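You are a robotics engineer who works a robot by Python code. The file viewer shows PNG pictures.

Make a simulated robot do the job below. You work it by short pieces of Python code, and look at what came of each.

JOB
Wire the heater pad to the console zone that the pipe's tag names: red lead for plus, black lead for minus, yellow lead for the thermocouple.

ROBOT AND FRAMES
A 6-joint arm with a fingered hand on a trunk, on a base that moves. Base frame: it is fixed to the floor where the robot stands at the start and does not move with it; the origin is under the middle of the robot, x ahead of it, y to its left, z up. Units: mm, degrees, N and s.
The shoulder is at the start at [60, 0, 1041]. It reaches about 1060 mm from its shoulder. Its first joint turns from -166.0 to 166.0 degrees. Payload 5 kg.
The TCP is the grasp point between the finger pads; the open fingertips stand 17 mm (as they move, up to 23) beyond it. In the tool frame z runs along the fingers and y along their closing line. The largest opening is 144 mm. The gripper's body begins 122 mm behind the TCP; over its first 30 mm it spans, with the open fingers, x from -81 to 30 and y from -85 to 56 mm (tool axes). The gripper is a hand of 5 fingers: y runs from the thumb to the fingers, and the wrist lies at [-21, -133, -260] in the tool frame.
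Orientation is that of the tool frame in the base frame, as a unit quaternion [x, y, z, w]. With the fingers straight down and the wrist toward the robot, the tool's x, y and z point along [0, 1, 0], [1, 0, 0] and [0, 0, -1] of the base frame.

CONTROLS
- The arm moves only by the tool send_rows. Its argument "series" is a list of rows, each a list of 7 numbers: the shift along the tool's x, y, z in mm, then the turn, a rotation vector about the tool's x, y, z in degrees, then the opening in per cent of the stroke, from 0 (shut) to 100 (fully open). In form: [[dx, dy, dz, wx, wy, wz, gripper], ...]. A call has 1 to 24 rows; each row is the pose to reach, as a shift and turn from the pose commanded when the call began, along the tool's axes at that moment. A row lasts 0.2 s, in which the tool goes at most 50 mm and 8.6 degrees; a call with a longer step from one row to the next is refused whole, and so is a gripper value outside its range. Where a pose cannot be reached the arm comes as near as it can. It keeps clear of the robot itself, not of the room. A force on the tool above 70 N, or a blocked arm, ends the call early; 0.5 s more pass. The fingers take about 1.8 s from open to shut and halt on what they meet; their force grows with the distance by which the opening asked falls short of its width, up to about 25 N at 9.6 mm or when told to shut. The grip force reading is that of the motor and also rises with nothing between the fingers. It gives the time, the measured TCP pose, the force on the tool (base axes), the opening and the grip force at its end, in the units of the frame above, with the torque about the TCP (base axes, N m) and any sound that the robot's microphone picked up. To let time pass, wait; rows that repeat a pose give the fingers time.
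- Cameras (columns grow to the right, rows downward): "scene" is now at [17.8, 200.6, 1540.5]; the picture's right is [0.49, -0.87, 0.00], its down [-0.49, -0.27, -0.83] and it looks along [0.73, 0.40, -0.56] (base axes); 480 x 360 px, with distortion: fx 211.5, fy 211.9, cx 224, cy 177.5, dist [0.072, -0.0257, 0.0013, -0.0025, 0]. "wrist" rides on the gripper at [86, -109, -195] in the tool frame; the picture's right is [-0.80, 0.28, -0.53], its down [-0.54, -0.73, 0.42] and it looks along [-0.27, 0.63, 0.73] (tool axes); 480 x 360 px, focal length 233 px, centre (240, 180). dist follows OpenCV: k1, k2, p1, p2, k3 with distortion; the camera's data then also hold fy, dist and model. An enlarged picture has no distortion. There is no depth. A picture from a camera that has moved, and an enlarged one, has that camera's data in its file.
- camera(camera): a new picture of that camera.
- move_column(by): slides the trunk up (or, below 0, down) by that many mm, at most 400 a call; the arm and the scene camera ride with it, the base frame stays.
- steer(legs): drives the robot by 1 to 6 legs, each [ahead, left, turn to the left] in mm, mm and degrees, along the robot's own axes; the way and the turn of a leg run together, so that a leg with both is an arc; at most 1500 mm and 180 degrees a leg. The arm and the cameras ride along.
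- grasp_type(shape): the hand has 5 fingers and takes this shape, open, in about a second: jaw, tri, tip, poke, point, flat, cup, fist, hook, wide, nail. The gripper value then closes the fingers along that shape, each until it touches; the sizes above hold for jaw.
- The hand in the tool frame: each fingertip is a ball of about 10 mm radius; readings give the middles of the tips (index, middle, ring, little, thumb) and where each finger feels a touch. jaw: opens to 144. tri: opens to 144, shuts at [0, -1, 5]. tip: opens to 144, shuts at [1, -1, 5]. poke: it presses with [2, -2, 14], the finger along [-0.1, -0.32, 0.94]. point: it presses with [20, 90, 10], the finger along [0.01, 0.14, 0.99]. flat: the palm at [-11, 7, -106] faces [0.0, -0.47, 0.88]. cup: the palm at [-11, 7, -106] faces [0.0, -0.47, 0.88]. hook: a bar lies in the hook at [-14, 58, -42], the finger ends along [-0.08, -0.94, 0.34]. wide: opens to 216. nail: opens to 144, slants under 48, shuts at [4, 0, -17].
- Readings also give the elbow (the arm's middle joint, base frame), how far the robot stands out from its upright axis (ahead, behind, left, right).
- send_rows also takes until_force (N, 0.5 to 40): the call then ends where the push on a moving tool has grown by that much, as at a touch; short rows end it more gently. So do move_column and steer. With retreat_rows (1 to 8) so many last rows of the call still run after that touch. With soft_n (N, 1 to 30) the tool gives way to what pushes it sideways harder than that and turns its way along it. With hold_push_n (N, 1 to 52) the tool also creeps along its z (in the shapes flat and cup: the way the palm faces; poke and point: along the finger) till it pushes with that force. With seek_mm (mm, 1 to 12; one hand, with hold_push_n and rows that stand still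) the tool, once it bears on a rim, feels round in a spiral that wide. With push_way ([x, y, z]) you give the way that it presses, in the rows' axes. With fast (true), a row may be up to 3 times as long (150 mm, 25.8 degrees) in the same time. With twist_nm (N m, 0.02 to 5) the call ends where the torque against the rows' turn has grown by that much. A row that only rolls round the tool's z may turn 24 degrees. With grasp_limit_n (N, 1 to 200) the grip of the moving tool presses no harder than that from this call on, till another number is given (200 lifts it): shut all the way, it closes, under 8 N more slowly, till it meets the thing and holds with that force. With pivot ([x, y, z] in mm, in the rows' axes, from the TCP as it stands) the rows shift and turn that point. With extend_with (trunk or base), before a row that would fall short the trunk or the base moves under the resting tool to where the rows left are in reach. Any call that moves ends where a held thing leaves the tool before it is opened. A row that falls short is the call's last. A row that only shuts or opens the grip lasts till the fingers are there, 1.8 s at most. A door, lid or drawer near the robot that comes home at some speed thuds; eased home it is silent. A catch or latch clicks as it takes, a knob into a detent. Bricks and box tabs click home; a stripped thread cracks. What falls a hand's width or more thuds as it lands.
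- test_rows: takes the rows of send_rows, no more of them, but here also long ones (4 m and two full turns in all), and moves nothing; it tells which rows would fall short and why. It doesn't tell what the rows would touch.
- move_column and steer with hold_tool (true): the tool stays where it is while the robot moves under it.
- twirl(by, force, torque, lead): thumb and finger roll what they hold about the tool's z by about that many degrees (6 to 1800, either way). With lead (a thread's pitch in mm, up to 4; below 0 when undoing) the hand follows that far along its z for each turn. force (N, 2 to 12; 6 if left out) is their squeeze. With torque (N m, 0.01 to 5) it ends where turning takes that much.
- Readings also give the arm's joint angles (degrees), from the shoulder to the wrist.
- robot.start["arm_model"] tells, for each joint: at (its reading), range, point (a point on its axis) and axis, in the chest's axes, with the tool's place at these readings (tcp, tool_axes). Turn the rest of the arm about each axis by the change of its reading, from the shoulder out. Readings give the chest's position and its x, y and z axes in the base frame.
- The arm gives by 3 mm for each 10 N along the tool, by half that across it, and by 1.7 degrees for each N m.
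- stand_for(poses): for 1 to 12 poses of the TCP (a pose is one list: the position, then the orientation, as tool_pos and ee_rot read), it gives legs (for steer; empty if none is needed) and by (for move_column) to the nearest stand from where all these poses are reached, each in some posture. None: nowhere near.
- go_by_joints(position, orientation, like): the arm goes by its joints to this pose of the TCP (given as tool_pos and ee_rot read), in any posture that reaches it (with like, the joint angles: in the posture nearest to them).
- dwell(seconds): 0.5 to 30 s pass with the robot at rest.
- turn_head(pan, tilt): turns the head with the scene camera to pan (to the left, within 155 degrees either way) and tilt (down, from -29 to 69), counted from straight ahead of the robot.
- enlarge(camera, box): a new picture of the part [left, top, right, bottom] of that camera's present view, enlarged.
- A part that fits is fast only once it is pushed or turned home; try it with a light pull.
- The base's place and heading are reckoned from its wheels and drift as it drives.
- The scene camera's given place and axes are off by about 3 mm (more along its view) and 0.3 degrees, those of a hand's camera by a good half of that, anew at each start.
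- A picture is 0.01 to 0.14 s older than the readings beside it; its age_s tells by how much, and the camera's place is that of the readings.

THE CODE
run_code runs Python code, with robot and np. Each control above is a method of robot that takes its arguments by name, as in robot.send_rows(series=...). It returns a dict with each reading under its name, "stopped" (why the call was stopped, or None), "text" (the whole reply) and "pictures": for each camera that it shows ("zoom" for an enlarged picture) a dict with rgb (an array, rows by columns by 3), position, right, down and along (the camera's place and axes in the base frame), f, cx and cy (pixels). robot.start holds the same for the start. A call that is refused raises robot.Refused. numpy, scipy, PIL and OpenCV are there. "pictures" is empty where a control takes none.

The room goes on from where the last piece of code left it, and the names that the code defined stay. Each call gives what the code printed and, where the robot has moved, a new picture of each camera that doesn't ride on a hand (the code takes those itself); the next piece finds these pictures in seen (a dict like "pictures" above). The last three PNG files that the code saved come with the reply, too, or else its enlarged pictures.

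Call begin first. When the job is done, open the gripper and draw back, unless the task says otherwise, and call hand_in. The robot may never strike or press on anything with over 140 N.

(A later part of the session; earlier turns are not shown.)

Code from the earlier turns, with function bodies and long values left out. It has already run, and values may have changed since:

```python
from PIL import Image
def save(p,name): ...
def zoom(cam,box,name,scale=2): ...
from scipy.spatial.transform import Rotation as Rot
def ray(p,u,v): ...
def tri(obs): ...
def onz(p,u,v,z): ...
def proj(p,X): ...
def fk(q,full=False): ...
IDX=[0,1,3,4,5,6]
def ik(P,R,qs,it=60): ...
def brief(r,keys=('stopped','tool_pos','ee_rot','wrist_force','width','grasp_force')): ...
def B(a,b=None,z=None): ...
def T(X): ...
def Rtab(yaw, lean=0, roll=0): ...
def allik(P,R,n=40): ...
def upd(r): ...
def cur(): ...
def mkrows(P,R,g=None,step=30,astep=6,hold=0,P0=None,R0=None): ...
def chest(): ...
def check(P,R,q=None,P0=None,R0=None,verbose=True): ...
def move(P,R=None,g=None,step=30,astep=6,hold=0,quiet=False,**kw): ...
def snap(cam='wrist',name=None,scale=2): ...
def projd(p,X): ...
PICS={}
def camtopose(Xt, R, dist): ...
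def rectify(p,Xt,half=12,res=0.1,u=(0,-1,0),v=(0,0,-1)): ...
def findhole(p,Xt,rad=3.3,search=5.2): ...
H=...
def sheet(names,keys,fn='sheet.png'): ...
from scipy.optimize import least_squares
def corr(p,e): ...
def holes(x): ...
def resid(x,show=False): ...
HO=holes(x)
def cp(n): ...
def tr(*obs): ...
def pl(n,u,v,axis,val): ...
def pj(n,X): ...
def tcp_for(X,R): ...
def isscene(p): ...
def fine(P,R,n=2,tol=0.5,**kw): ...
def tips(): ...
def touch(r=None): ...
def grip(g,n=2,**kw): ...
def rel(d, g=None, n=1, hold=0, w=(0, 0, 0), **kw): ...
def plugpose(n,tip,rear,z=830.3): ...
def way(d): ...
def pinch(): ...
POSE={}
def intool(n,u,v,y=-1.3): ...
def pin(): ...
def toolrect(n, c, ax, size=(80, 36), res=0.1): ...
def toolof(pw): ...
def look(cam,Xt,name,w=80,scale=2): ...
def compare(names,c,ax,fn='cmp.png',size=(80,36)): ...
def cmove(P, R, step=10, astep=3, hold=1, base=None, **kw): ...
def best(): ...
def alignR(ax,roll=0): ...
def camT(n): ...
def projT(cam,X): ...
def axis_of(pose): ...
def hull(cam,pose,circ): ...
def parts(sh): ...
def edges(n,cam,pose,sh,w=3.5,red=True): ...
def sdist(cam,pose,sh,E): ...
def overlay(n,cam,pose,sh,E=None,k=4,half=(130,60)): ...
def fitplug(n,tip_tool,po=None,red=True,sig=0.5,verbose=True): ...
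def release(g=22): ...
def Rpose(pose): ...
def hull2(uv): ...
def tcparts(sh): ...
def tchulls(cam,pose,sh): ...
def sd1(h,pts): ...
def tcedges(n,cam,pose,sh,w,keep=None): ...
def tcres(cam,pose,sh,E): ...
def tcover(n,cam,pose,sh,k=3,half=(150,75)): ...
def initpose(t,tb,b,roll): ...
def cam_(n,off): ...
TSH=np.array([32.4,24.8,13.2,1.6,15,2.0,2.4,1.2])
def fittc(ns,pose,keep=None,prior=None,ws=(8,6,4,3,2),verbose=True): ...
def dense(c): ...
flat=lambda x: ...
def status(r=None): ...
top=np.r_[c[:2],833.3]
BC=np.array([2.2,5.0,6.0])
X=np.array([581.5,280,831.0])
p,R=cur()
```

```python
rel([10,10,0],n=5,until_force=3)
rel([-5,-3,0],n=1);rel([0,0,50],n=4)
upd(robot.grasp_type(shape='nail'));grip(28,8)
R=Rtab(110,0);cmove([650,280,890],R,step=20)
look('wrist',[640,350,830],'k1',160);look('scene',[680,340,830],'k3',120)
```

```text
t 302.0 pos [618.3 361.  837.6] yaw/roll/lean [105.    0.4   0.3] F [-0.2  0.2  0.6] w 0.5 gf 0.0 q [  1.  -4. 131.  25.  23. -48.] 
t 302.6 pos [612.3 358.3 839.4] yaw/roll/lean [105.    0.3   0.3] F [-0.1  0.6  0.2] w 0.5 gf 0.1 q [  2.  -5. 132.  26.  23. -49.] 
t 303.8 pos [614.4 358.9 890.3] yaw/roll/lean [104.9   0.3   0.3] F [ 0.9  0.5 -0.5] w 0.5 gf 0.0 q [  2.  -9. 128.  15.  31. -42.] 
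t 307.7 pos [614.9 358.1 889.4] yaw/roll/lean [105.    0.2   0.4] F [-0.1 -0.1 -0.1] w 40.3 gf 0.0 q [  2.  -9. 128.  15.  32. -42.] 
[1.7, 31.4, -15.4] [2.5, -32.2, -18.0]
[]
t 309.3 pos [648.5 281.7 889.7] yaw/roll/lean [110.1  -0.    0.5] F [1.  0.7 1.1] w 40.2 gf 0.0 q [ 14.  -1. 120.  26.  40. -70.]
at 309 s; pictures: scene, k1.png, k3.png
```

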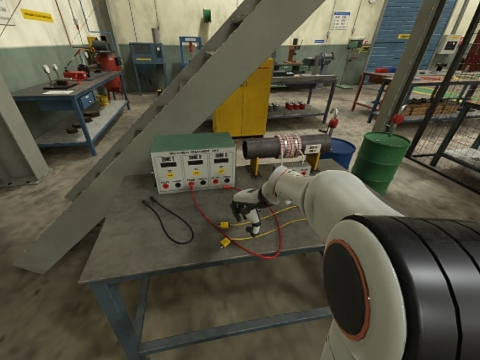

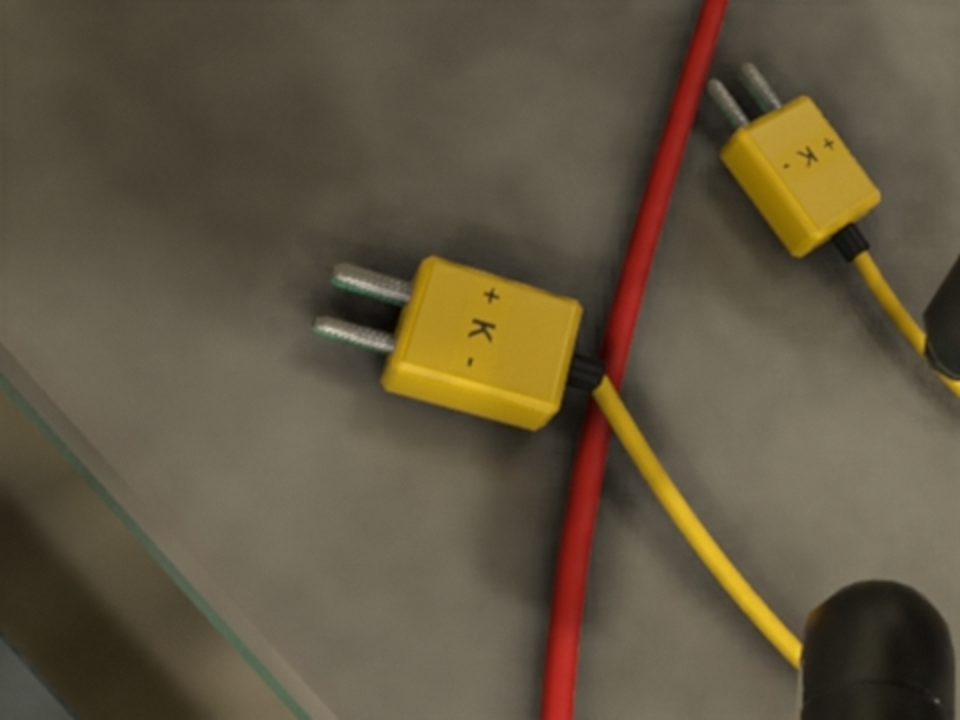

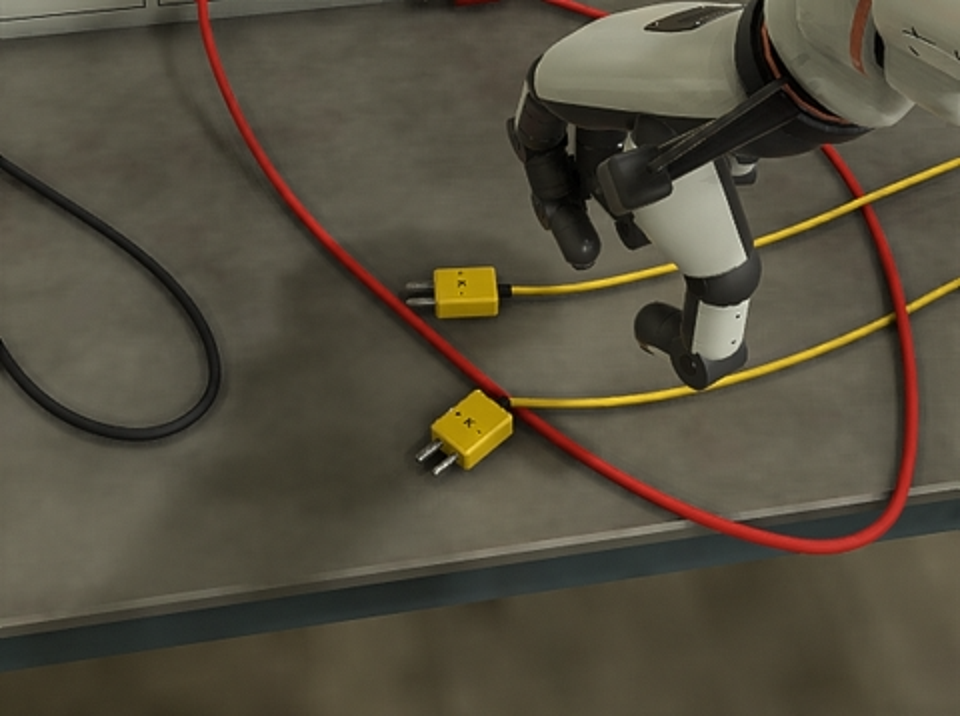

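```python
a=(pl('k1',334,274,2,826.6)+pl('k1',315,327,2,826.6))/2;b=pl('k1',602,375,2,826.6)
p2,ov=fittc(['k1'],initpose(a,a,b,0),prior=flat)
a=(pl('k1',713,82,2,826.6)+pl('k1',747,65,2,826.6))/2;b=pl('k1',858,254,2,826.6)
p1,ov=fittc(['k1'],initpose(a,a,b,0),prior=flat)
PO=np.array([3.0,-0.8,-16.0])
R=Rtab(p2[3],15);X=p2[:3]-16*Rpose(p2)[:,0];X[2]=829.5
grip(24,5)
ok,q=check(tcp_for(X,R),R)
cmove(tcp_for(X+[0,0,30],R),R,step=15);cmove(tcp_for(X+[0,0,14],R),R)
r=rel([0,0,-18],n=12,until_force=2.5);touch()
look('wrist',X,'k1',120);look('scene',X,'k3',60)
```

```text
pose [635.8 364.1 825.8 125.1  -0.8  -0.1] rms 0.28 [239]
pose [735.9 354.4 826.3  85.4   2.1  -0.6] rms 0.38 [187]
t 310.6 pos [648.5 281.7 889.7] yaw/roll/lean [110.1  -0.1   0.4] F [0.3 0.1 0.2] w 35.8 gf 0.2 q [ 14.  -1. 120.  26.  40. -70.] 
[3.2, 28.3, -16.2] [1.8, -27.6, -17.5]
[]
path ok True end q [ 13.2  14.9 115.2  39.2  54.6 -95.1] max step 1.6
t 312.8 pos [644.5 353.1 845.2] yaw/roll/lean [125.2  -0.   14.8] F [-0.3 -0.2  0. ] w 35.8 gf 0.1 q [ 13.  12. 114.  35.  58. -92.] 
t 313.5 pos [645.  353.6 828.2] yaw/roll/lean [125.2  -0.   15.6] F [-0.8 -0.8  0. ] w 35.8 gf 0.0 q [ 13.  14. 114.  37.  57. -94.] 
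t 316.4 pos [645.3 353.9 813.8] yaw/roll/lean [125.2  -0.2  15.4] F [-0.2 -1.3  1.5] w 34.4 gf 0.1 q [ 13.  15. 115.  39.  55. -95.] STOP:stopped in row 12: the force on the tool changed by as much as was asked; the commanded pose now lies on the row's line, as far along as the tool got
['touch: [[-4.2, 21.3, -7.2], -, -, -, [-2.7, -20.2, -5.9]]']
at 316 s; pictures: scene, k1.png, k3.png
```

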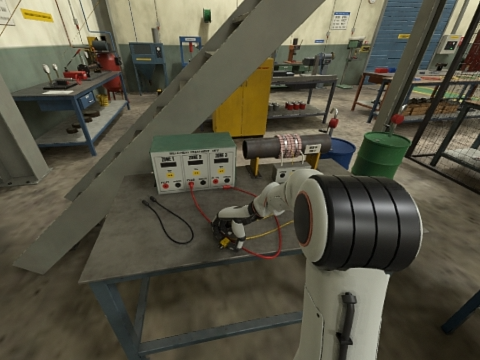

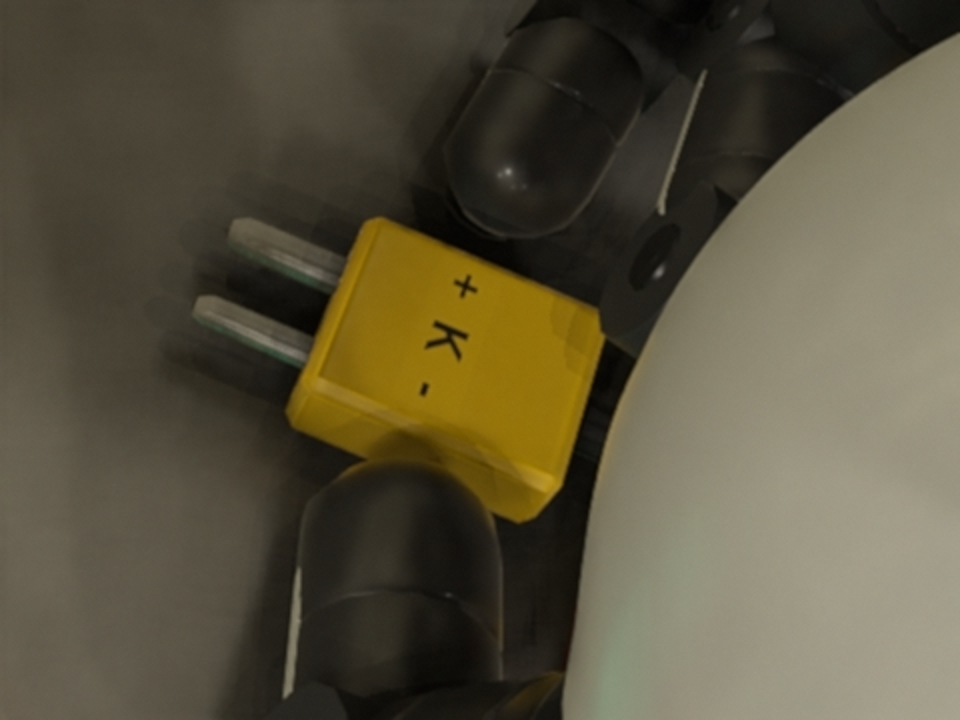

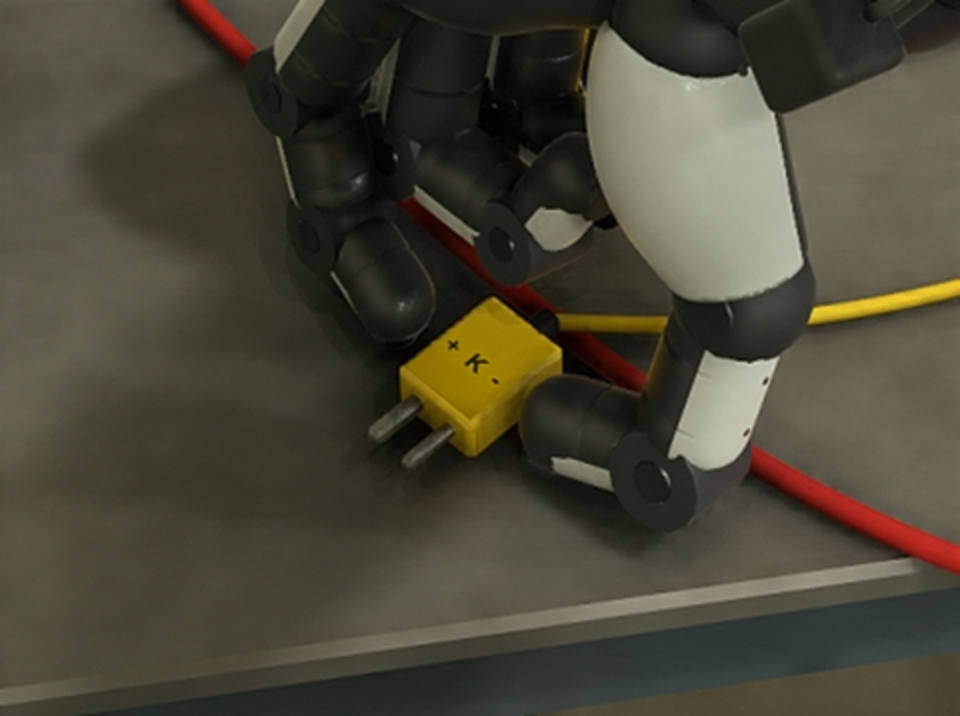

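```python
grip(0,3,grasp_limit_n=5,hold_push_n=3,push_way=way([0,0,-1]))
look('wrist',X,'k1',120)
rel([0,0,24],n=3,hold=2);touch()
look('wrist',X+[0,0,24],'k2',120);look('scene',X+[0,0,24],'k3',50)
```

```text
t 318.1 pos [643.9 354.1 812.7] yaw/roll/lean [125.2  -0.2  15.4] F [ 0.  -0.4  2.6] w 20.9 gf 4.6 q [ 13.  15. 115.  39.  55. -95.] 
[3.7, 19.5, -16.1] [2.8, -22.3, -18.6]
['touch: [[2.4, 11.0, -14.0], -, -, -, [1.0, -13.9, -13.0]]']
t 319.4 pos [643.5 355.5 836. ] yaw/roll/lean [125.2  -0.1  15.4] F [ 0.  -0.2  0.1] w 20.3 gf 3.4 q [ 13.  13. 114.  36.  58. -93.] 
['touch: [[3.8, 11.2, -16.2], -, -, -, [2.4, -13.6, -17.8]]']
at 319 s; pictures: scene, k1.png, k2.png, k3.png
```

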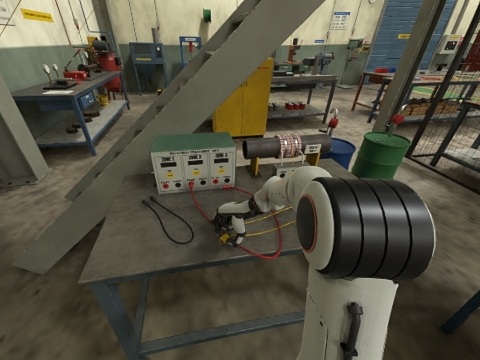

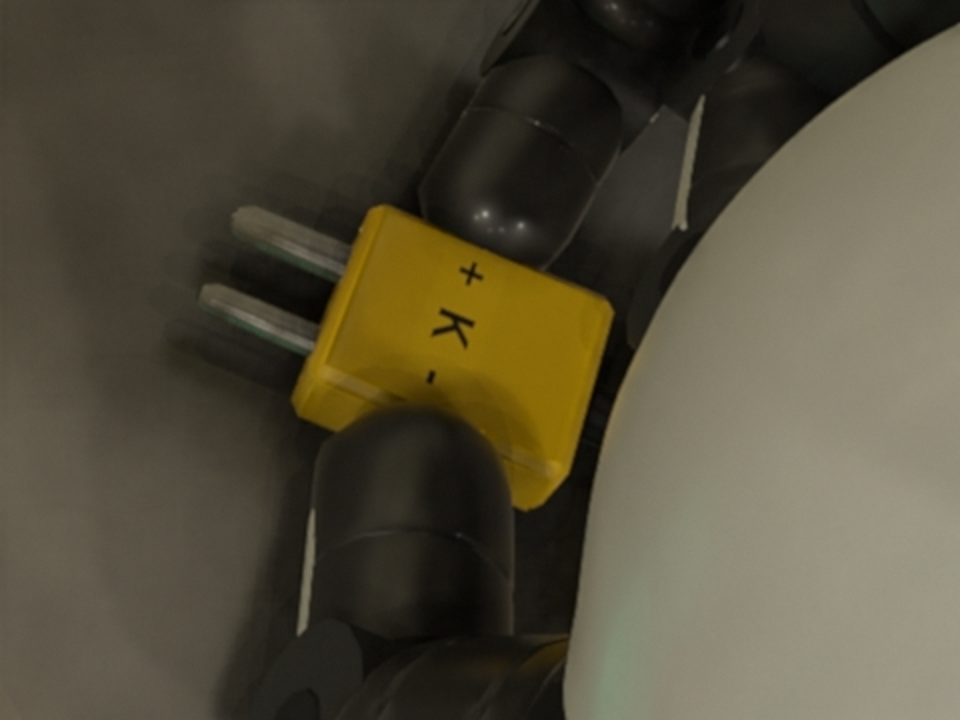

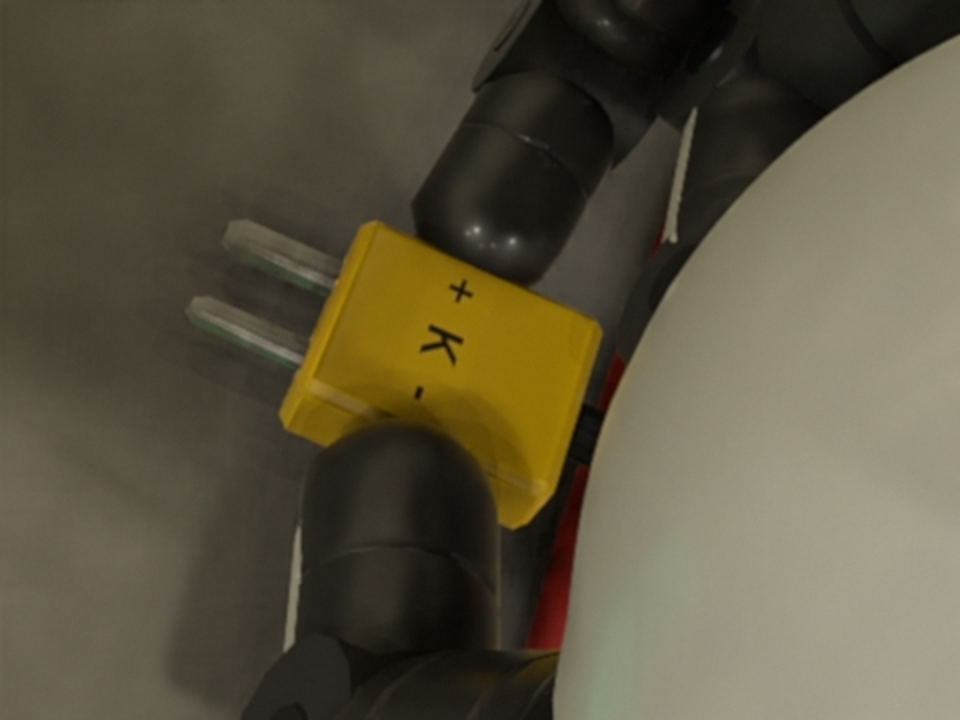

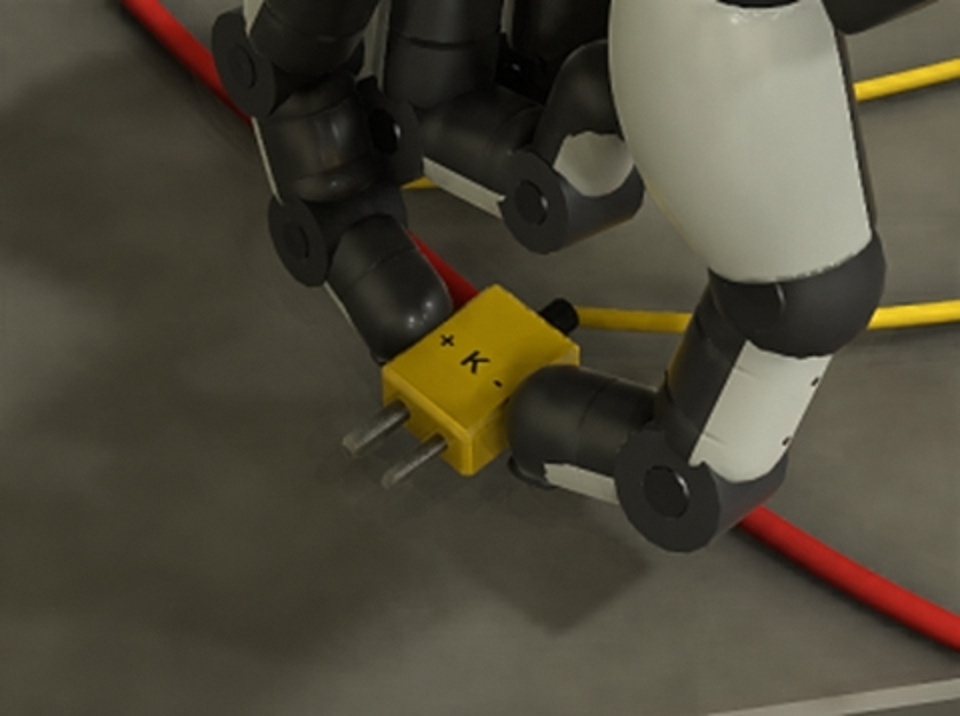

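```python
def tc_tool(n,pose):
    p,R=POSE[n];Rt_=R.T@Rpose(pose);o=R.T@(pose[:3]-p)
    # pose relative to an ideal grip at zero lean
    e=Rot.from_matrix(Rtab(0)@Rt_).as_euler('ZYX',degrees=True)
    print('  in tool: front',o,'centre',o-16*Rt_[:,0],'yaw %.1f pitchdown %.1f roll %.1f'%tuple(e));return o,Rt_
keep=lambda P:~((P[:,0]<-6)&(P[:,0]>-27)&(np.abs(P[:,1])>9))
p0=p2+[0,0,23.5,0,0,0]
pa,ov=fittc(['k2'],p0,keep=keep);tc_tool('k2',pa)
pb,ov2=fittc(['k2','k3'],pa,keep=keep);tc_tool('k2',pb)
Image.fromarray(np.vstack([ov,ov2])).save('ov.png')
R=Rtab(72,15);X=np.array([680,235,853.]);ok,q=check(tcp_for(X,R),R)
cmove(tcp_for(X,R),R,step=8,astep=3);touch()
look('wrist',X,'k4',120)
r=rel([0,0,-27],n=14,until_force=2);release(26)
rel([0,0,50],n=4);look('wrist',X-[0,0,25],'k5',200)
```

```text
pose [635.4 365.1 845.9 123.6  -2.2  -0.1] rms 0.23 [210]
  in tool: front [17.1 -0.9 -6.7] centre [  1.8  -1.3 -11.5] yaw -1.6 pitchdown 17.5 roll -0.3
pose [635.1 365.1 846.9 123.1  -3.    2.9] rms 0.85 [210, 106]
  in tool: front [17.5 -1.2 -7.5] centre [  2.3  -1.7 -12.5] yaw -2.1 pitchdown 18.2 roll 2.5
path ok True end q [ 16.5   5.1 123.9  36.6  19.5 -34.9] max step 5.7
t 324.1 pos [679.5 236.9 839.1] yaw/roll/lean [72.3  0.1 14.6] F [-0.2 -0.   0.3] w 20.3 gf 3.3 q [ 16.   5. 124.  35.  20. -34.] 
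['touch: [[4.0, 10.8, -16.3], -, -, -, [3.4, -13.8, -18.3]]']
t 327.6 pos [680.1 237.8 813.9] yaw/roll/lean [72.3  0.2 14.6] F [0.1 0.3 1.2] w 19.9 gf 2.9 q [ 16.   7. 125.  44.  17. -42.] STOP:stopped in row 14: the force on the tool changed by as much as was asked; the commanded pose now lies on the row's line, as far along as the tool got
t 329.7 pos [680.5 237.5 814.3] yaw/roll/lean [72.4  0.2 14.6] F [0.2 0.1 1.6] w 36.1 gf 0.2 q [ 16.   7. 125.  44.  17. -42.] 
['touch: [[-3.8, 20.8, -7.9], -, -, -, -]']
t 331.1 pos [679.9 236.9 863.8] yaw/roll/lean [72.1  0.2 14.7] F [-0.3 -0.6  0.2] w 38.5 gf 0.0 q [ 16.   2. 122.  27.  24. -28.]
at 331 s; pictures: scene, ov.png, k4.png, k5.png
```

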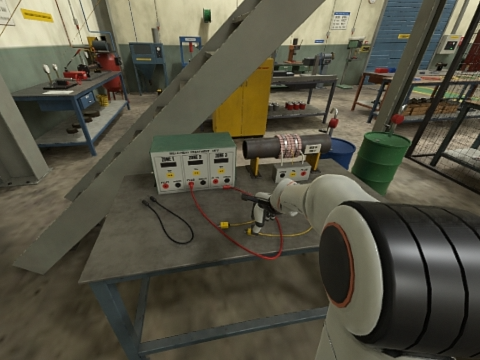

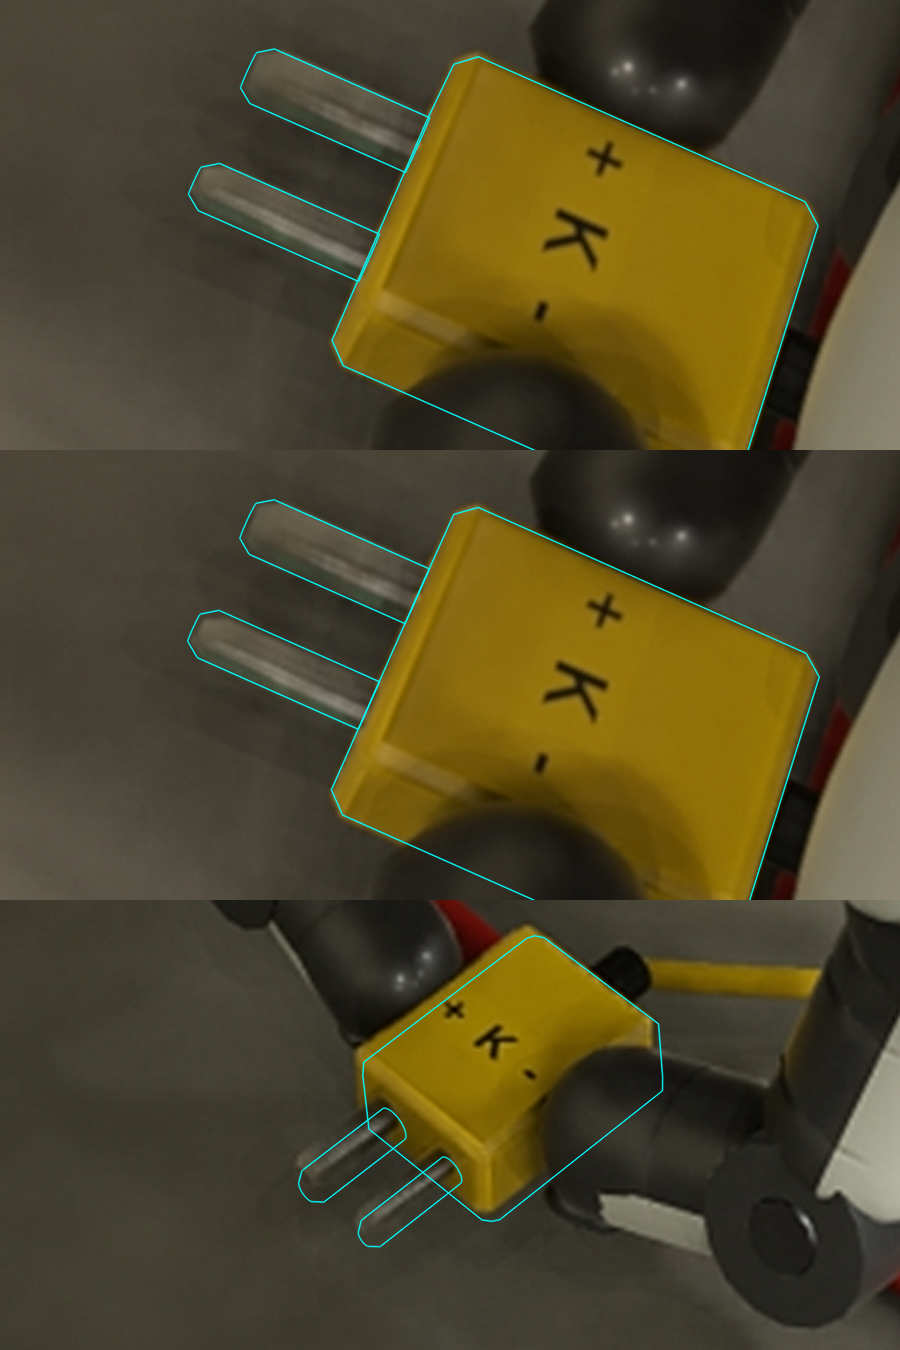

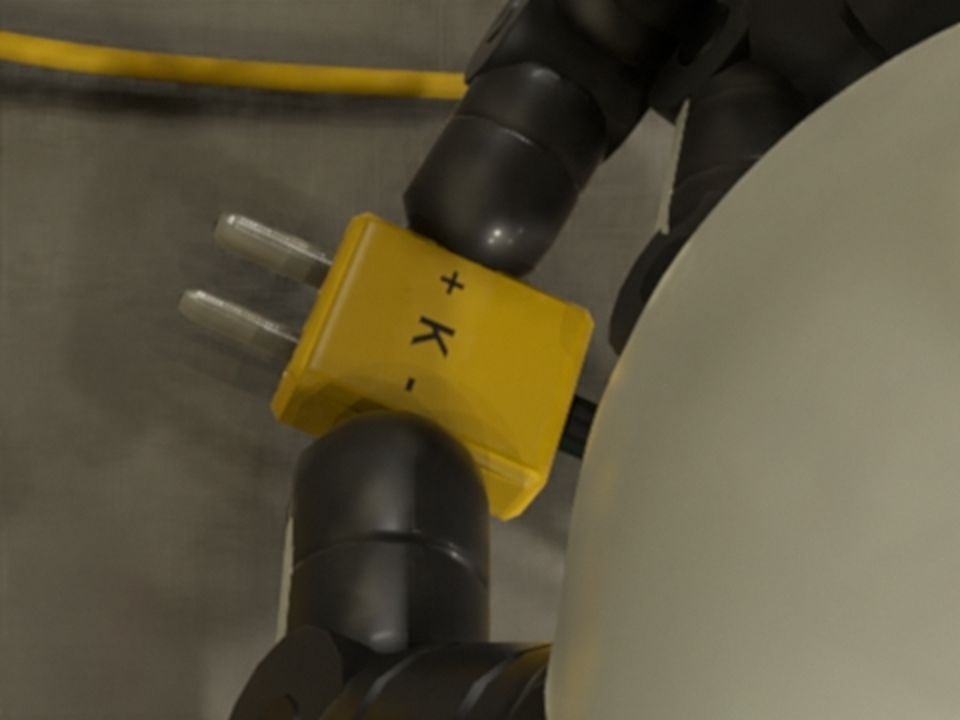

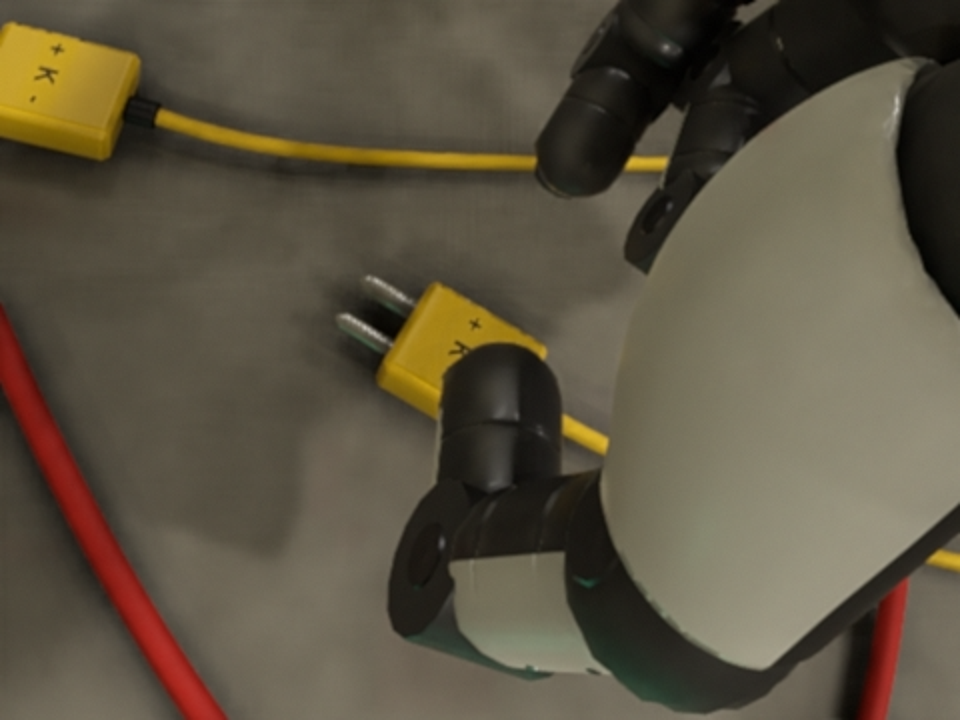

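```python
POSES=[('y1',[735,338,830],Rtab(85,22)),('mid',[850,100,880],Rtab(45,22)),('ptc',[996,-88,865],Rtab(0,22)),('r1',[985,230,830],Rtab(65,10)),('pp',[994,-148,864],Rtab(0,25,20))]
for c in [(194,314,840),(160,200,840),(150,250,840),(194,100,840)]:
    print(c)
    for nm,X,R in POSES:
        b_=None
        for s in ([0,20,0,100,-60,50,100],[0,20,0,100,0,40,0],[0,20,0,100,60,40,-60]):
            qq,ok=ik(tcp_for(X,R)-np.array(c),R,s)
            if ok and qq[5]>0: b_=qq;break
        print('  ',nm,None if b_ is None else b_[IDX].round())
```

```text
(194, 314, 840)
   y1 [ 13. -12. 129.  32.  40. -40.]
   mid [ 25.   4. 104.   0.  35.  12.]
   ptc [ 23.  43.  51. -50.  66.  67.]
   r1 [  8.  25.  81. -15.  41.  12.]
   pp None
(160, 200, 840)
   y1 [ -6.  -8. 124.  19.  28.  -9.]
   mid [ 11.   4. 105. -20.  35.  40.]
   ptc [ 13.  43.  52. -56.  72.  75.]
   r1 [ -3.  30.  74. -26.  46.  27.]
   pp [ 24.  55.  27. -34.  85.  54.]
(150, 250, 840)
   y1 [  2.  -6. 123.  26.  32. -23.]
   mid [ 16.   7. 101. -12.  35.  30.]
   ptc [ 17.  49.  41. -54.  74.  68.]
   r1 [  2.  32.  71. -22.  46.  20.]
   pp None
(194, 100, 840)
   y1 [-22.  -9. 126.  -7.  25.  29.]
   mid [ -2.  -3. 112. -36.  38.  61.]
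   ptc [  5.  32.  69. -61.  72.  87.]
   r1 [-12.  26.  80. -35.  48.  41.]
   pp [ 18.  35.  61. -33.  70.  70.]
at 331 s; pictures: none, as the robot has not moved
```

```python
cmove([760,200,1080],Rtab(50,10),step=25)
r=upd(robot.steer(legs=[[120,-150,0]]));status();print(T(r['chest position']),r['robot x, y, heading'])
r=upd(robot.move_column(by=-120));status()
for i,(R,P) in enumerate([(Rtab(50,20),[900,-40,900]),(Rtab(20,25),[920,-70,890]),(Rtab(35,25,-15),[900,-90,900])]):
    ok,q=check(P,R)
    if ok:
        cmove(P,R,step=25,astep=5);look('wrist',[1012,-88,865],'q%d'%i,160)
        print([findhole(cp('q%d'%i),HO[k],H[k][1])[3] for k in ('pm','ptl','ptr','pp')])
```

```text
t 333.7 pos [ 758.5  199.7 1081. ] yaw/roll/lean [49.7  0.3 10.4] F [ 0.4 -0.1  0.3] w 38.5 gf 0.0 q [  9.   6.  86. -30.  61.  22.] 
t 335.3 pos [ 880.7   47.9 1081.6] yaw/roll/lean [49.8  0.1 10.5] F [ 0.   0.  -0.3] w 38.5 gf 0.1 q [  9.   6.  86. -30.  61.  23.] 
[194.1 162.4 962. ] [127.5, 216.5, 19.2]
t 337.3 pos [880.8  47.4 962.7] yaw/roll/lean [49.8  0.2 10.4] F [-0.2  0.1  0.5] w 38.5 gf 0.0 q [  9.   6.  86. -30.  61.  23.] 
path ok True end q [22.4 10.6 91.2 -3.6 43.4  8.6] max step 1.5
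t 339.3 pos [901.7 -36.2 901.2] yaw/roll/lean [49.8 -0.1 20.1] F [ 0.4 -0.   0.2] w 38.5 gf 0.1 q [22. 11. 91. -4. 44.  9.] 
[array([1011.8,  -31.6,  862.6]), array([1011.7,  -86.6,  862.5]), array([1011.6,  -97.7,  862.5]), array([1011.5, -145.1,  865.5])]
path ok True end q [ 16.3  12.1  92.  -38.9  44.2  66.5] max step 3.5
t 341.1 pos [919.6 -68.6 890. ] yaw/roll/lean [19.9  0.4 25.2] F [-0.1  0.4 -0.3] w 38.5 gf 0.1 q [ 17.  12.  92. -38.  44.  66.] 
[array([1011.8,  -31.9,  861.8]), array([1011.7,  -78.9,  868.9]), array([1011.6,  -92.7,  863.9]), array([1011.5, -142.8,  864. ])]
path ok True end q [ 21.2   4.4 106.1 -37.7  17.6  62.4] max step 1.4
t 342.5 pos [898.8 -87.6 901.6] yaw/roll/lean [ 35.  -14.9  24.9] F [-0.3 -0.5  0.2] w 38.5 gf 0.2 q [ 21.   4. 106. -37.  18.  61.] 
[array([1011.8,  -32.3,  862.4]), array([1011.7,  -79.1,  861.3]), array([1011.6,  -93.1,  864.8]), array([1011.5, -143.5,  866.5])]
at 342 s; pictures: scene, q0.png, q1.png, q2.png
```

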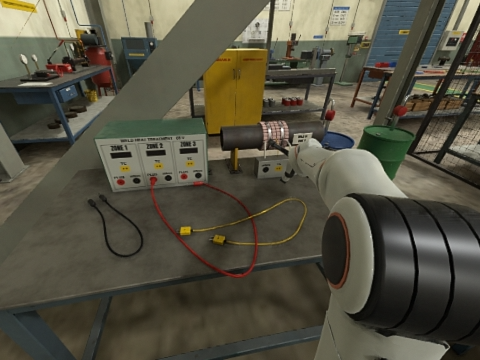

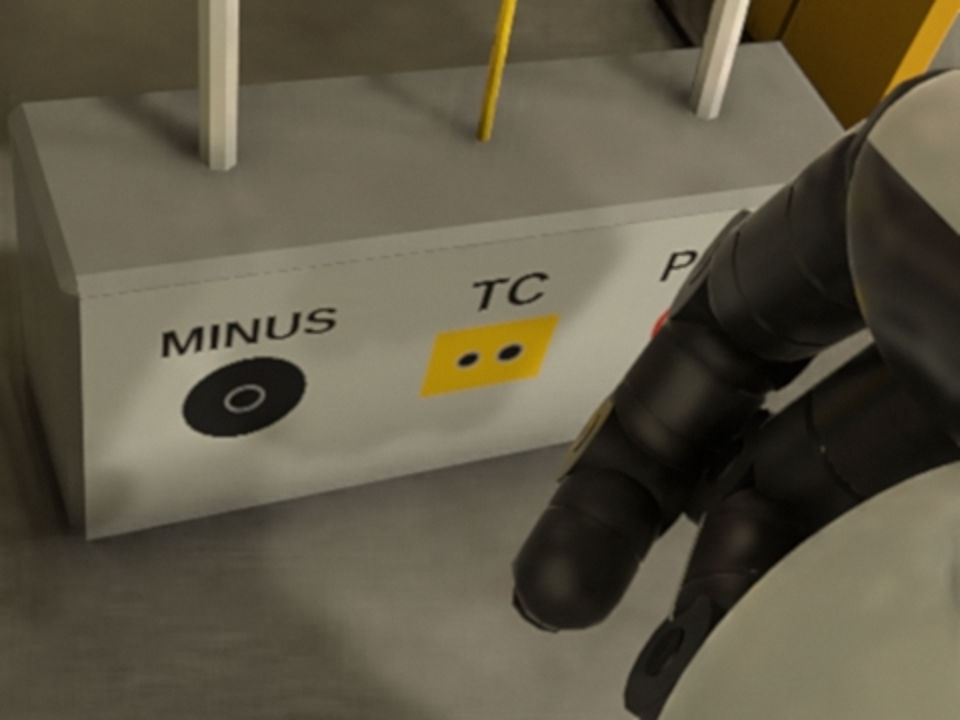

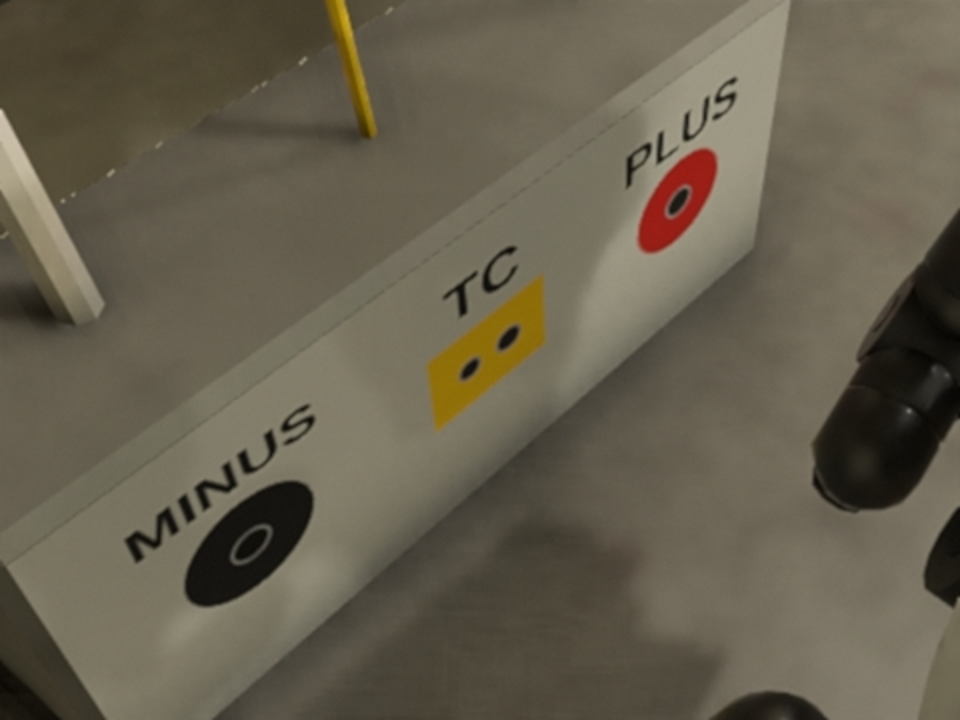

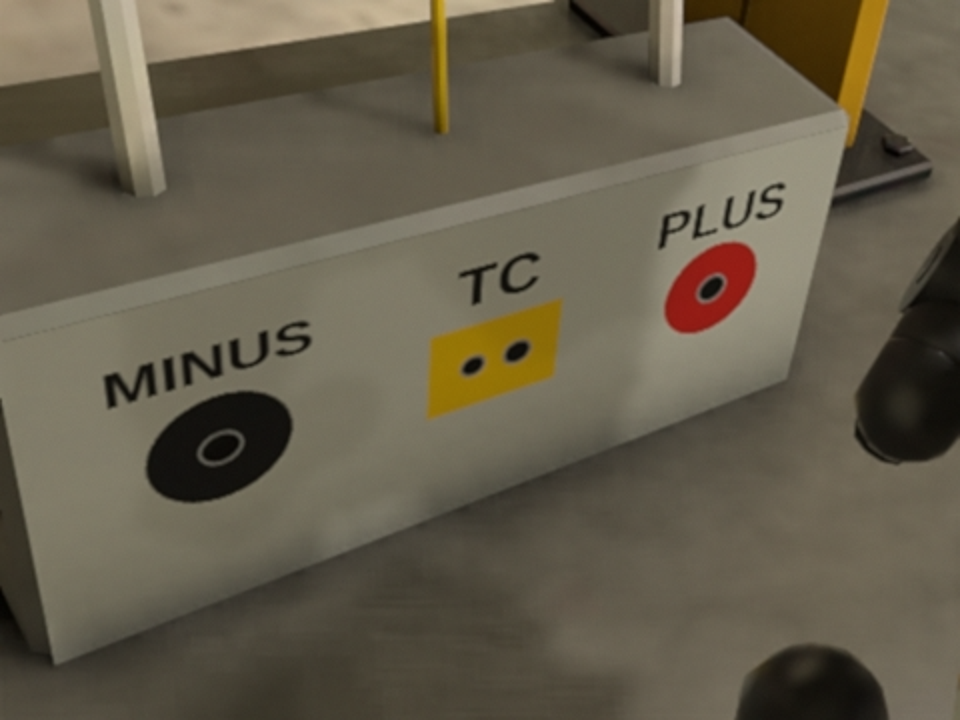

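```python
LOC={'pm':(60,0),'ptl':(5.5,0),'ptr':(-5.5,0),'pp':(-60,0),'cp':(30,0),'cm':(-30,0),'ctl':(5.5,60),'ctr':(-5.5,60),'c1m':(95.5,0),'c3p':(-95.5,0)}
RAD={'ptl':2.4,'ptr':2.8,'ctl':2.4,'ctr':2.8}
def hpos(x,k):
    y=np.radians(x[3]);return x[:3]+LOC[k][0]*np.array([-np.sin(y),np.cos(y),0])+[0,0,LOC[k][1]]
def regis(picks,x0):
    obs=[]
    for n,k,u,v in picks:
        X=pl(n,u,v,0,x0[0]);uv=findhole(cp(n),X,RAD.get(k,3.3),1.5)[0];obs.append((n,k,uv))
    ns=sorted(set(o[0] for o in obs))
    def f(x):
        out=[]
        for n,k,uv in obs:
            i=ns.index(n);p=corr(cp(n),x[4+6*i:10+6*i]);X=B(hpos(x,k))
            out+=list((proj(p,X)-uv)*np.linalg.norm(X-p['position'])/p['f']/0.1)
        for i in range(len(ns)): out+=list(x[4+6*i:7+6*i]/0.7)+list(x[7+6*i:10+6*i]/0.08)
        return np.array(out)
    s=least_squares(f,np.r_[x0,np.zeros(6*len(ns))]);print(s.x[:4],'cost',round(s.cost,1),s.x[4:].reshape(-1,6)[:,:3].round(1).tolist());return s.x[:4]
XP=regis([('q0','pm',245,398),('q0','ptl',468,359),('q0','ptr',510,352),('q1','pm',251,544),('q1','ptl',470,369),('q1','ptr',508,338),('q1','pp',678,202),
 ('q2','pm',221,447),('q2','ptl',473,366),('q2','ptr',517,351),('q2','pp',712,288)],np.array([1010.,-90,864.8,0]))
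for k in ('pm','ptl','ptr','pp'): HO[k]=hpos(XP,k)
R=Rtab(85,22);cmove([780,150,950],Rtab(60,20),step=25);cmove([730,280,880],R,step=25)
look('wrist',[735,338,830],'k1',140)
```

```text
[1010.1  -91.8  864.    -0.2] cost 2.4 [[0.4, 0.1, 0.6], [-0.0, -0.1, -0.1], [-0.3, -0.0, -0.5]]
t 345.9 pos [777.6 150.9 951. ] yaw/roll/lean [60.2 -0.  20.3] F [-0.8 -0.   0.6] w 38.5 gf 0.1 q [  6. -16. 112. -12.  50.  17.] 
t 348.2 pos [730.4 277.9 879.6] yaw/roll/lean [85.2  0.1 21.6] F [0.1 0.1 0.1] w 38.5 gf 0.0 q [ -3. -18. 124.  11.  41. -10.]
at 348 s; pictures: scene, k1.png
```

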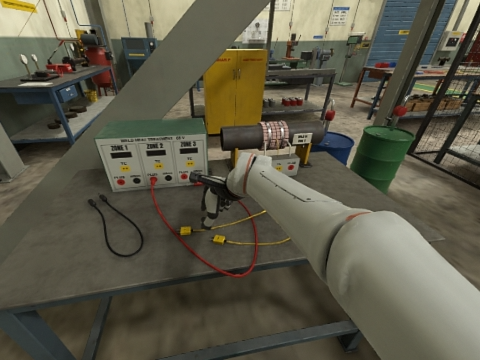

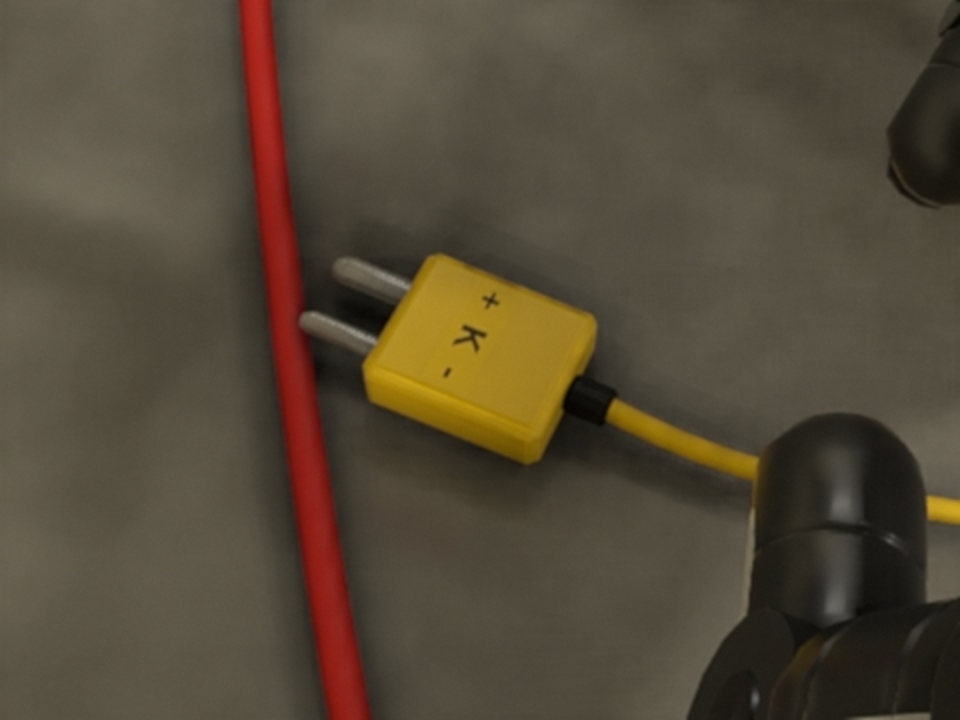

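```python
a=(pl('k1',334,266,2,826.6)+pl('k1',301,320,2,826.6))/2;b=pl('k1',612,406,2,826.6)
p1,ov=fittc(['k1'],initpose(a,a,b,0),prior=flat)
R=Rtab(p1[3],22);X=p1[:3]-17*Rpose(p1)[:,0];X[2]=829.5
grip(24,4)
cmove(tcp_for(X+[0,0,26],R),R,step=15);cmove(tcp_for(X+[0,0,14],R),R)
r=rel([0,0,-18],n=12,until_force=2.5);touch()
look('wrist',X,'k1',120)
pa,ov=fittc(['k1'],p1,keep=keep);tc_tool('k1',pa)
```

```text
pose [738.3 352.8 826.7  83.8   0.3   0. ] rms 0.16 [270]
t 349.4 pos [730.5 277.6 879.7] yaw/roll/lean [85.1  0.1 21.7] F [ 0.2 -0.2  0.1] w 33.0 gf 0.0 q [ -2. -18. 124.  12.  41. -10.] 
[2.5, 26.6, -15.9] [2.7, -28.7, -17.6]
[]
t 351.1 pos [735.4 340.  840. ] yaw/roll/lean [84.1  0.3 22.2] F [1.  0.1 0. ] w 33.6 gf 0.2 q [-13. -14. 126.   5.  30.   9.] 
t 352.0 pos [735.5 340.4 827.5] yaw/roll/lean [84.2 -0.1 22. ] F [ 0.5  0.4 -0.3] w 33.6 gf 0.1 q [-13. -14. 128.   6.  28.   9.] 
t 354.7 pos [737.3 340.4 815.3] yaw/roll/lean [84.2 -0.1 22.1] F [-0.1 -0.5  0.7] w 34.0 gf 0.3 q [-13. -13. 129.   8.  26.   8.] STOP:stopped in row 11: the force on the tool changed by as much as was asked; the commanded pose now lies on the row's line, as far along as the tool got
['touch: [[-3.4, 20.8, -7.4], -, -, -, [-3.5, -20.9, -7.3]]']
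pose [737.4 352.6 824.9  84.    0.   -3.2] rms 0.36 [201]
  in tool: front [16.2 -1.1 -4.9] centre [  1.4  -1.2 -10.8] yaw -0.1 pitchdown 21.9 roll -3.1
at 355 s; pictures: scene, k1.png
```

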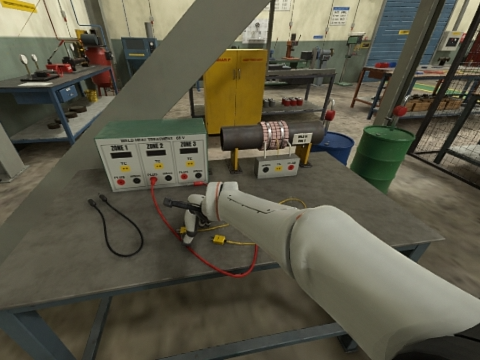

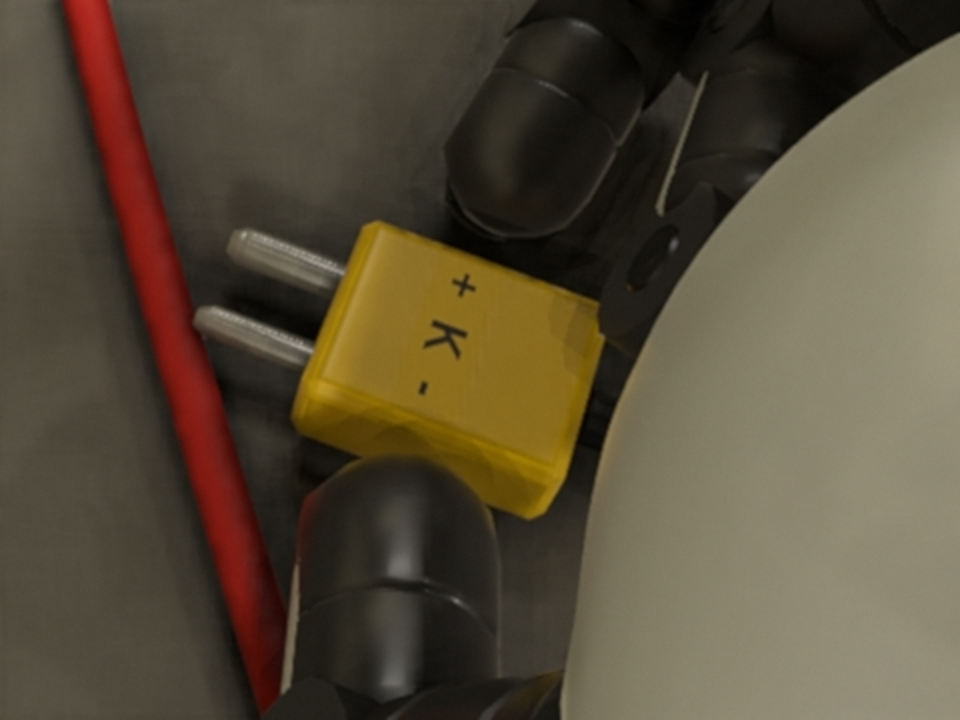

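```python
PICS['yref']=PICS['k1'];POSE['yref']=POSE['k1']
def blobs(n,cam,pose,pts):
    img=PICS[n]['rgb'].astype(float);g=img[...,0]+img[...,1];out=[]
    R=Rpose(pose)
    for P,rad in pts:
        uv=projT(cam,pose[:3]+R@P);sc=cam[2]['f']/np.linalg.norm(pose[:3]-cam[0])
        for it in range(3):
            yy,xx=np.mgrid[:g.shape[0],:g.shape[1]];d=np.hypot(xx+.5-uv[0],yy+.5-uv[1])/sc
            bg=np.median(g[(d>rad*0.8)&(d<rad*1.1)]);w=np.clip(1-g/bg-0.15,0,None)*(d<rad)
            uv=np.array([(w*(xx+.5)).sum(),(w*(yy+.5)).sum()])/w.sum()
        out.append(uv)
    return np.array(out)
p_,R_=POSE['yref'];ztab=(p_+R_@[-3.5,0,-7.3])[2];print('table',ztab)
cam=camT('yref');pose=pa.copy();pose[2]=ztab+6.6;pose[4:]=0;dims=TSH[:2].copy()
for w in (5,3,2,2):
    sh_=TSH.copy();sh_[:2]=dims
    E=tcedges('yref',cam,pose,sh_,w,keep);E=[E[0],E[1][:0],E[2][:0]]
    def f(x):
        s_=TSH.copy();s_[:2]=x[3:5];return tcres(cam,np.array([x[0],x[1],ztab+6.6,x[2],0,0]),s_,E)
    s=least_squares(f,np.r_[pose[[0,1,3]],dims],loss='soft_l1',f_scale=0.3);pose[[0,1,3]]=s.x[:3];dims=s.x[3:5]
np.set_printoptions(precision=2);print(pose,dims,np.std(s.fun));TSH[:2]=dims
def toplocal(uv):
    X=pl('yref',uv[0]*2,uv[1]*2,2,pose[2]+6.6);return Rpose(pose).T@(X-pose[:3])
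LBL=[(toplocal(np.array(uv)/2),rad) for uv,rad in (((464,286),2.6),((444,339),3.8),((423,388),2.0))]
LBL=[(toplocal(uv),rad) for uv,(_,rad) in zip(blobs('yref',cam,pose,LBL),LBL)];print(LBL)
def fitin(n,pose,ws=(8,6,4,3,2),prior=None):
    cam=camT(n);pose=np.array(pose,float)
    for k,w in enumerate(ws):
        E=tcedges(n,cam,pose,TSH,w,keep);E=[E[0],E[1][:0],E[2][:0]]
        Bl=blobs(n,cam,pose,LBL) if k>=2 else None
        def f(x):
            r_=tcres(cam,x,TSH,E)
            if Bl is not None: r_=np.r_[r_,np.tile((projT(cam,x[:3]+np.array([P for P,_ in LBL])@Rpose(x).T)-Bl).ravel(),25)]
            return r_ if prior is None else np.r_[r_,prior(x)]
        s=least_squares(f,pose,loss='soft_l1',f_scale=0.3,max_nfev=30);pose=s.x
    print(n,'pose',pose,'rms %.2f'%np.std(s.fun),len(E[0]));o,Rt_=tc_tool(n,pose)
    return pose,o,Rt_,tcover(n,cam,pose,TSH)
def frompose(n,o,Rt_):
    p,R=POSE[n];e=Rot.from_matrix(R@Rt_).as_euler('ZYX',degrees=True);return np.r_[p+R@o,e[0],-e[1],e[2]]
np.set_printoptions(precision=1)
pa,o_,Rt_,ov=fitin('yref',pose)
grip(0,3,grasp_limit_n=5,hold_push_n=3,push_way=way([0,0,-1]))
rel([0,0,24],n=3,hold=1);touch()
look('wrist',pin(),'k2',110);pa,o_,Rt_,ov=fitin('k2',frompose('k2',o_,Rt_));Image.fromarray(ov).save('ov.png')
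```

```text
table 819.7612633023915
[736.65 352.59 826.36  83.99   0.     0.  ] [32.03 24.92] 0.31149002892632405
[(array([-13.92,  -7.23,   6.6 ]), 2.6), (array([-13.99,   0.05,   6.6 ]), 3.8), (array([-13.38,   7.35,   6.6 ]), 2.0)]
yref pose [736.7 352.6 826.3  84.    0.   -0. ] rms 0.26 202
  in tool: front [16.6 -1.9 -6.3] centre [  1.8  -1.9 -12.2] yaw -0.1 pitchdown 21.9 roll 0.1
t 356.4 pos [737.1 340.5 814.9] yaw/roll/lean [84.2 -0.1 22. ] F [-1.2  0.   2.7] w 19.4 gf 5.1 q [-13. -12. 129.   8.  26.   8.] 
[3.8, 18.0, -15.7] [2.2, -25.0, -17.2]
['touch: [[3.9, 10.7, -15.3], -, -, -, [2.2, -14.9, -13.5]]']
t 357.5 pos [737.5 338.9 838.6] yaw/roll/lean [84.2 -0.1 22.1] F [ 0.5  0.5 -1.5] w 18.6 gf 2.5 q [-13. -14. 127.   5.  30.   9.] 
['touch: [[3.8, 11.0, -15.3], -, -, -, [2.8, -13.8, -18.1]]']
k2 pose [736.1 351.1 848.2  86.1   0.5   1. ] rms 0.26 228
  in tool: front [16.5 -2.8 -5.8] centre [  1.6  -2.3 -11.7] yaw 2.1 pitchdown 21.4 roll 1.9
at 358 s; pictures: scene, k2.png, ov.png
```

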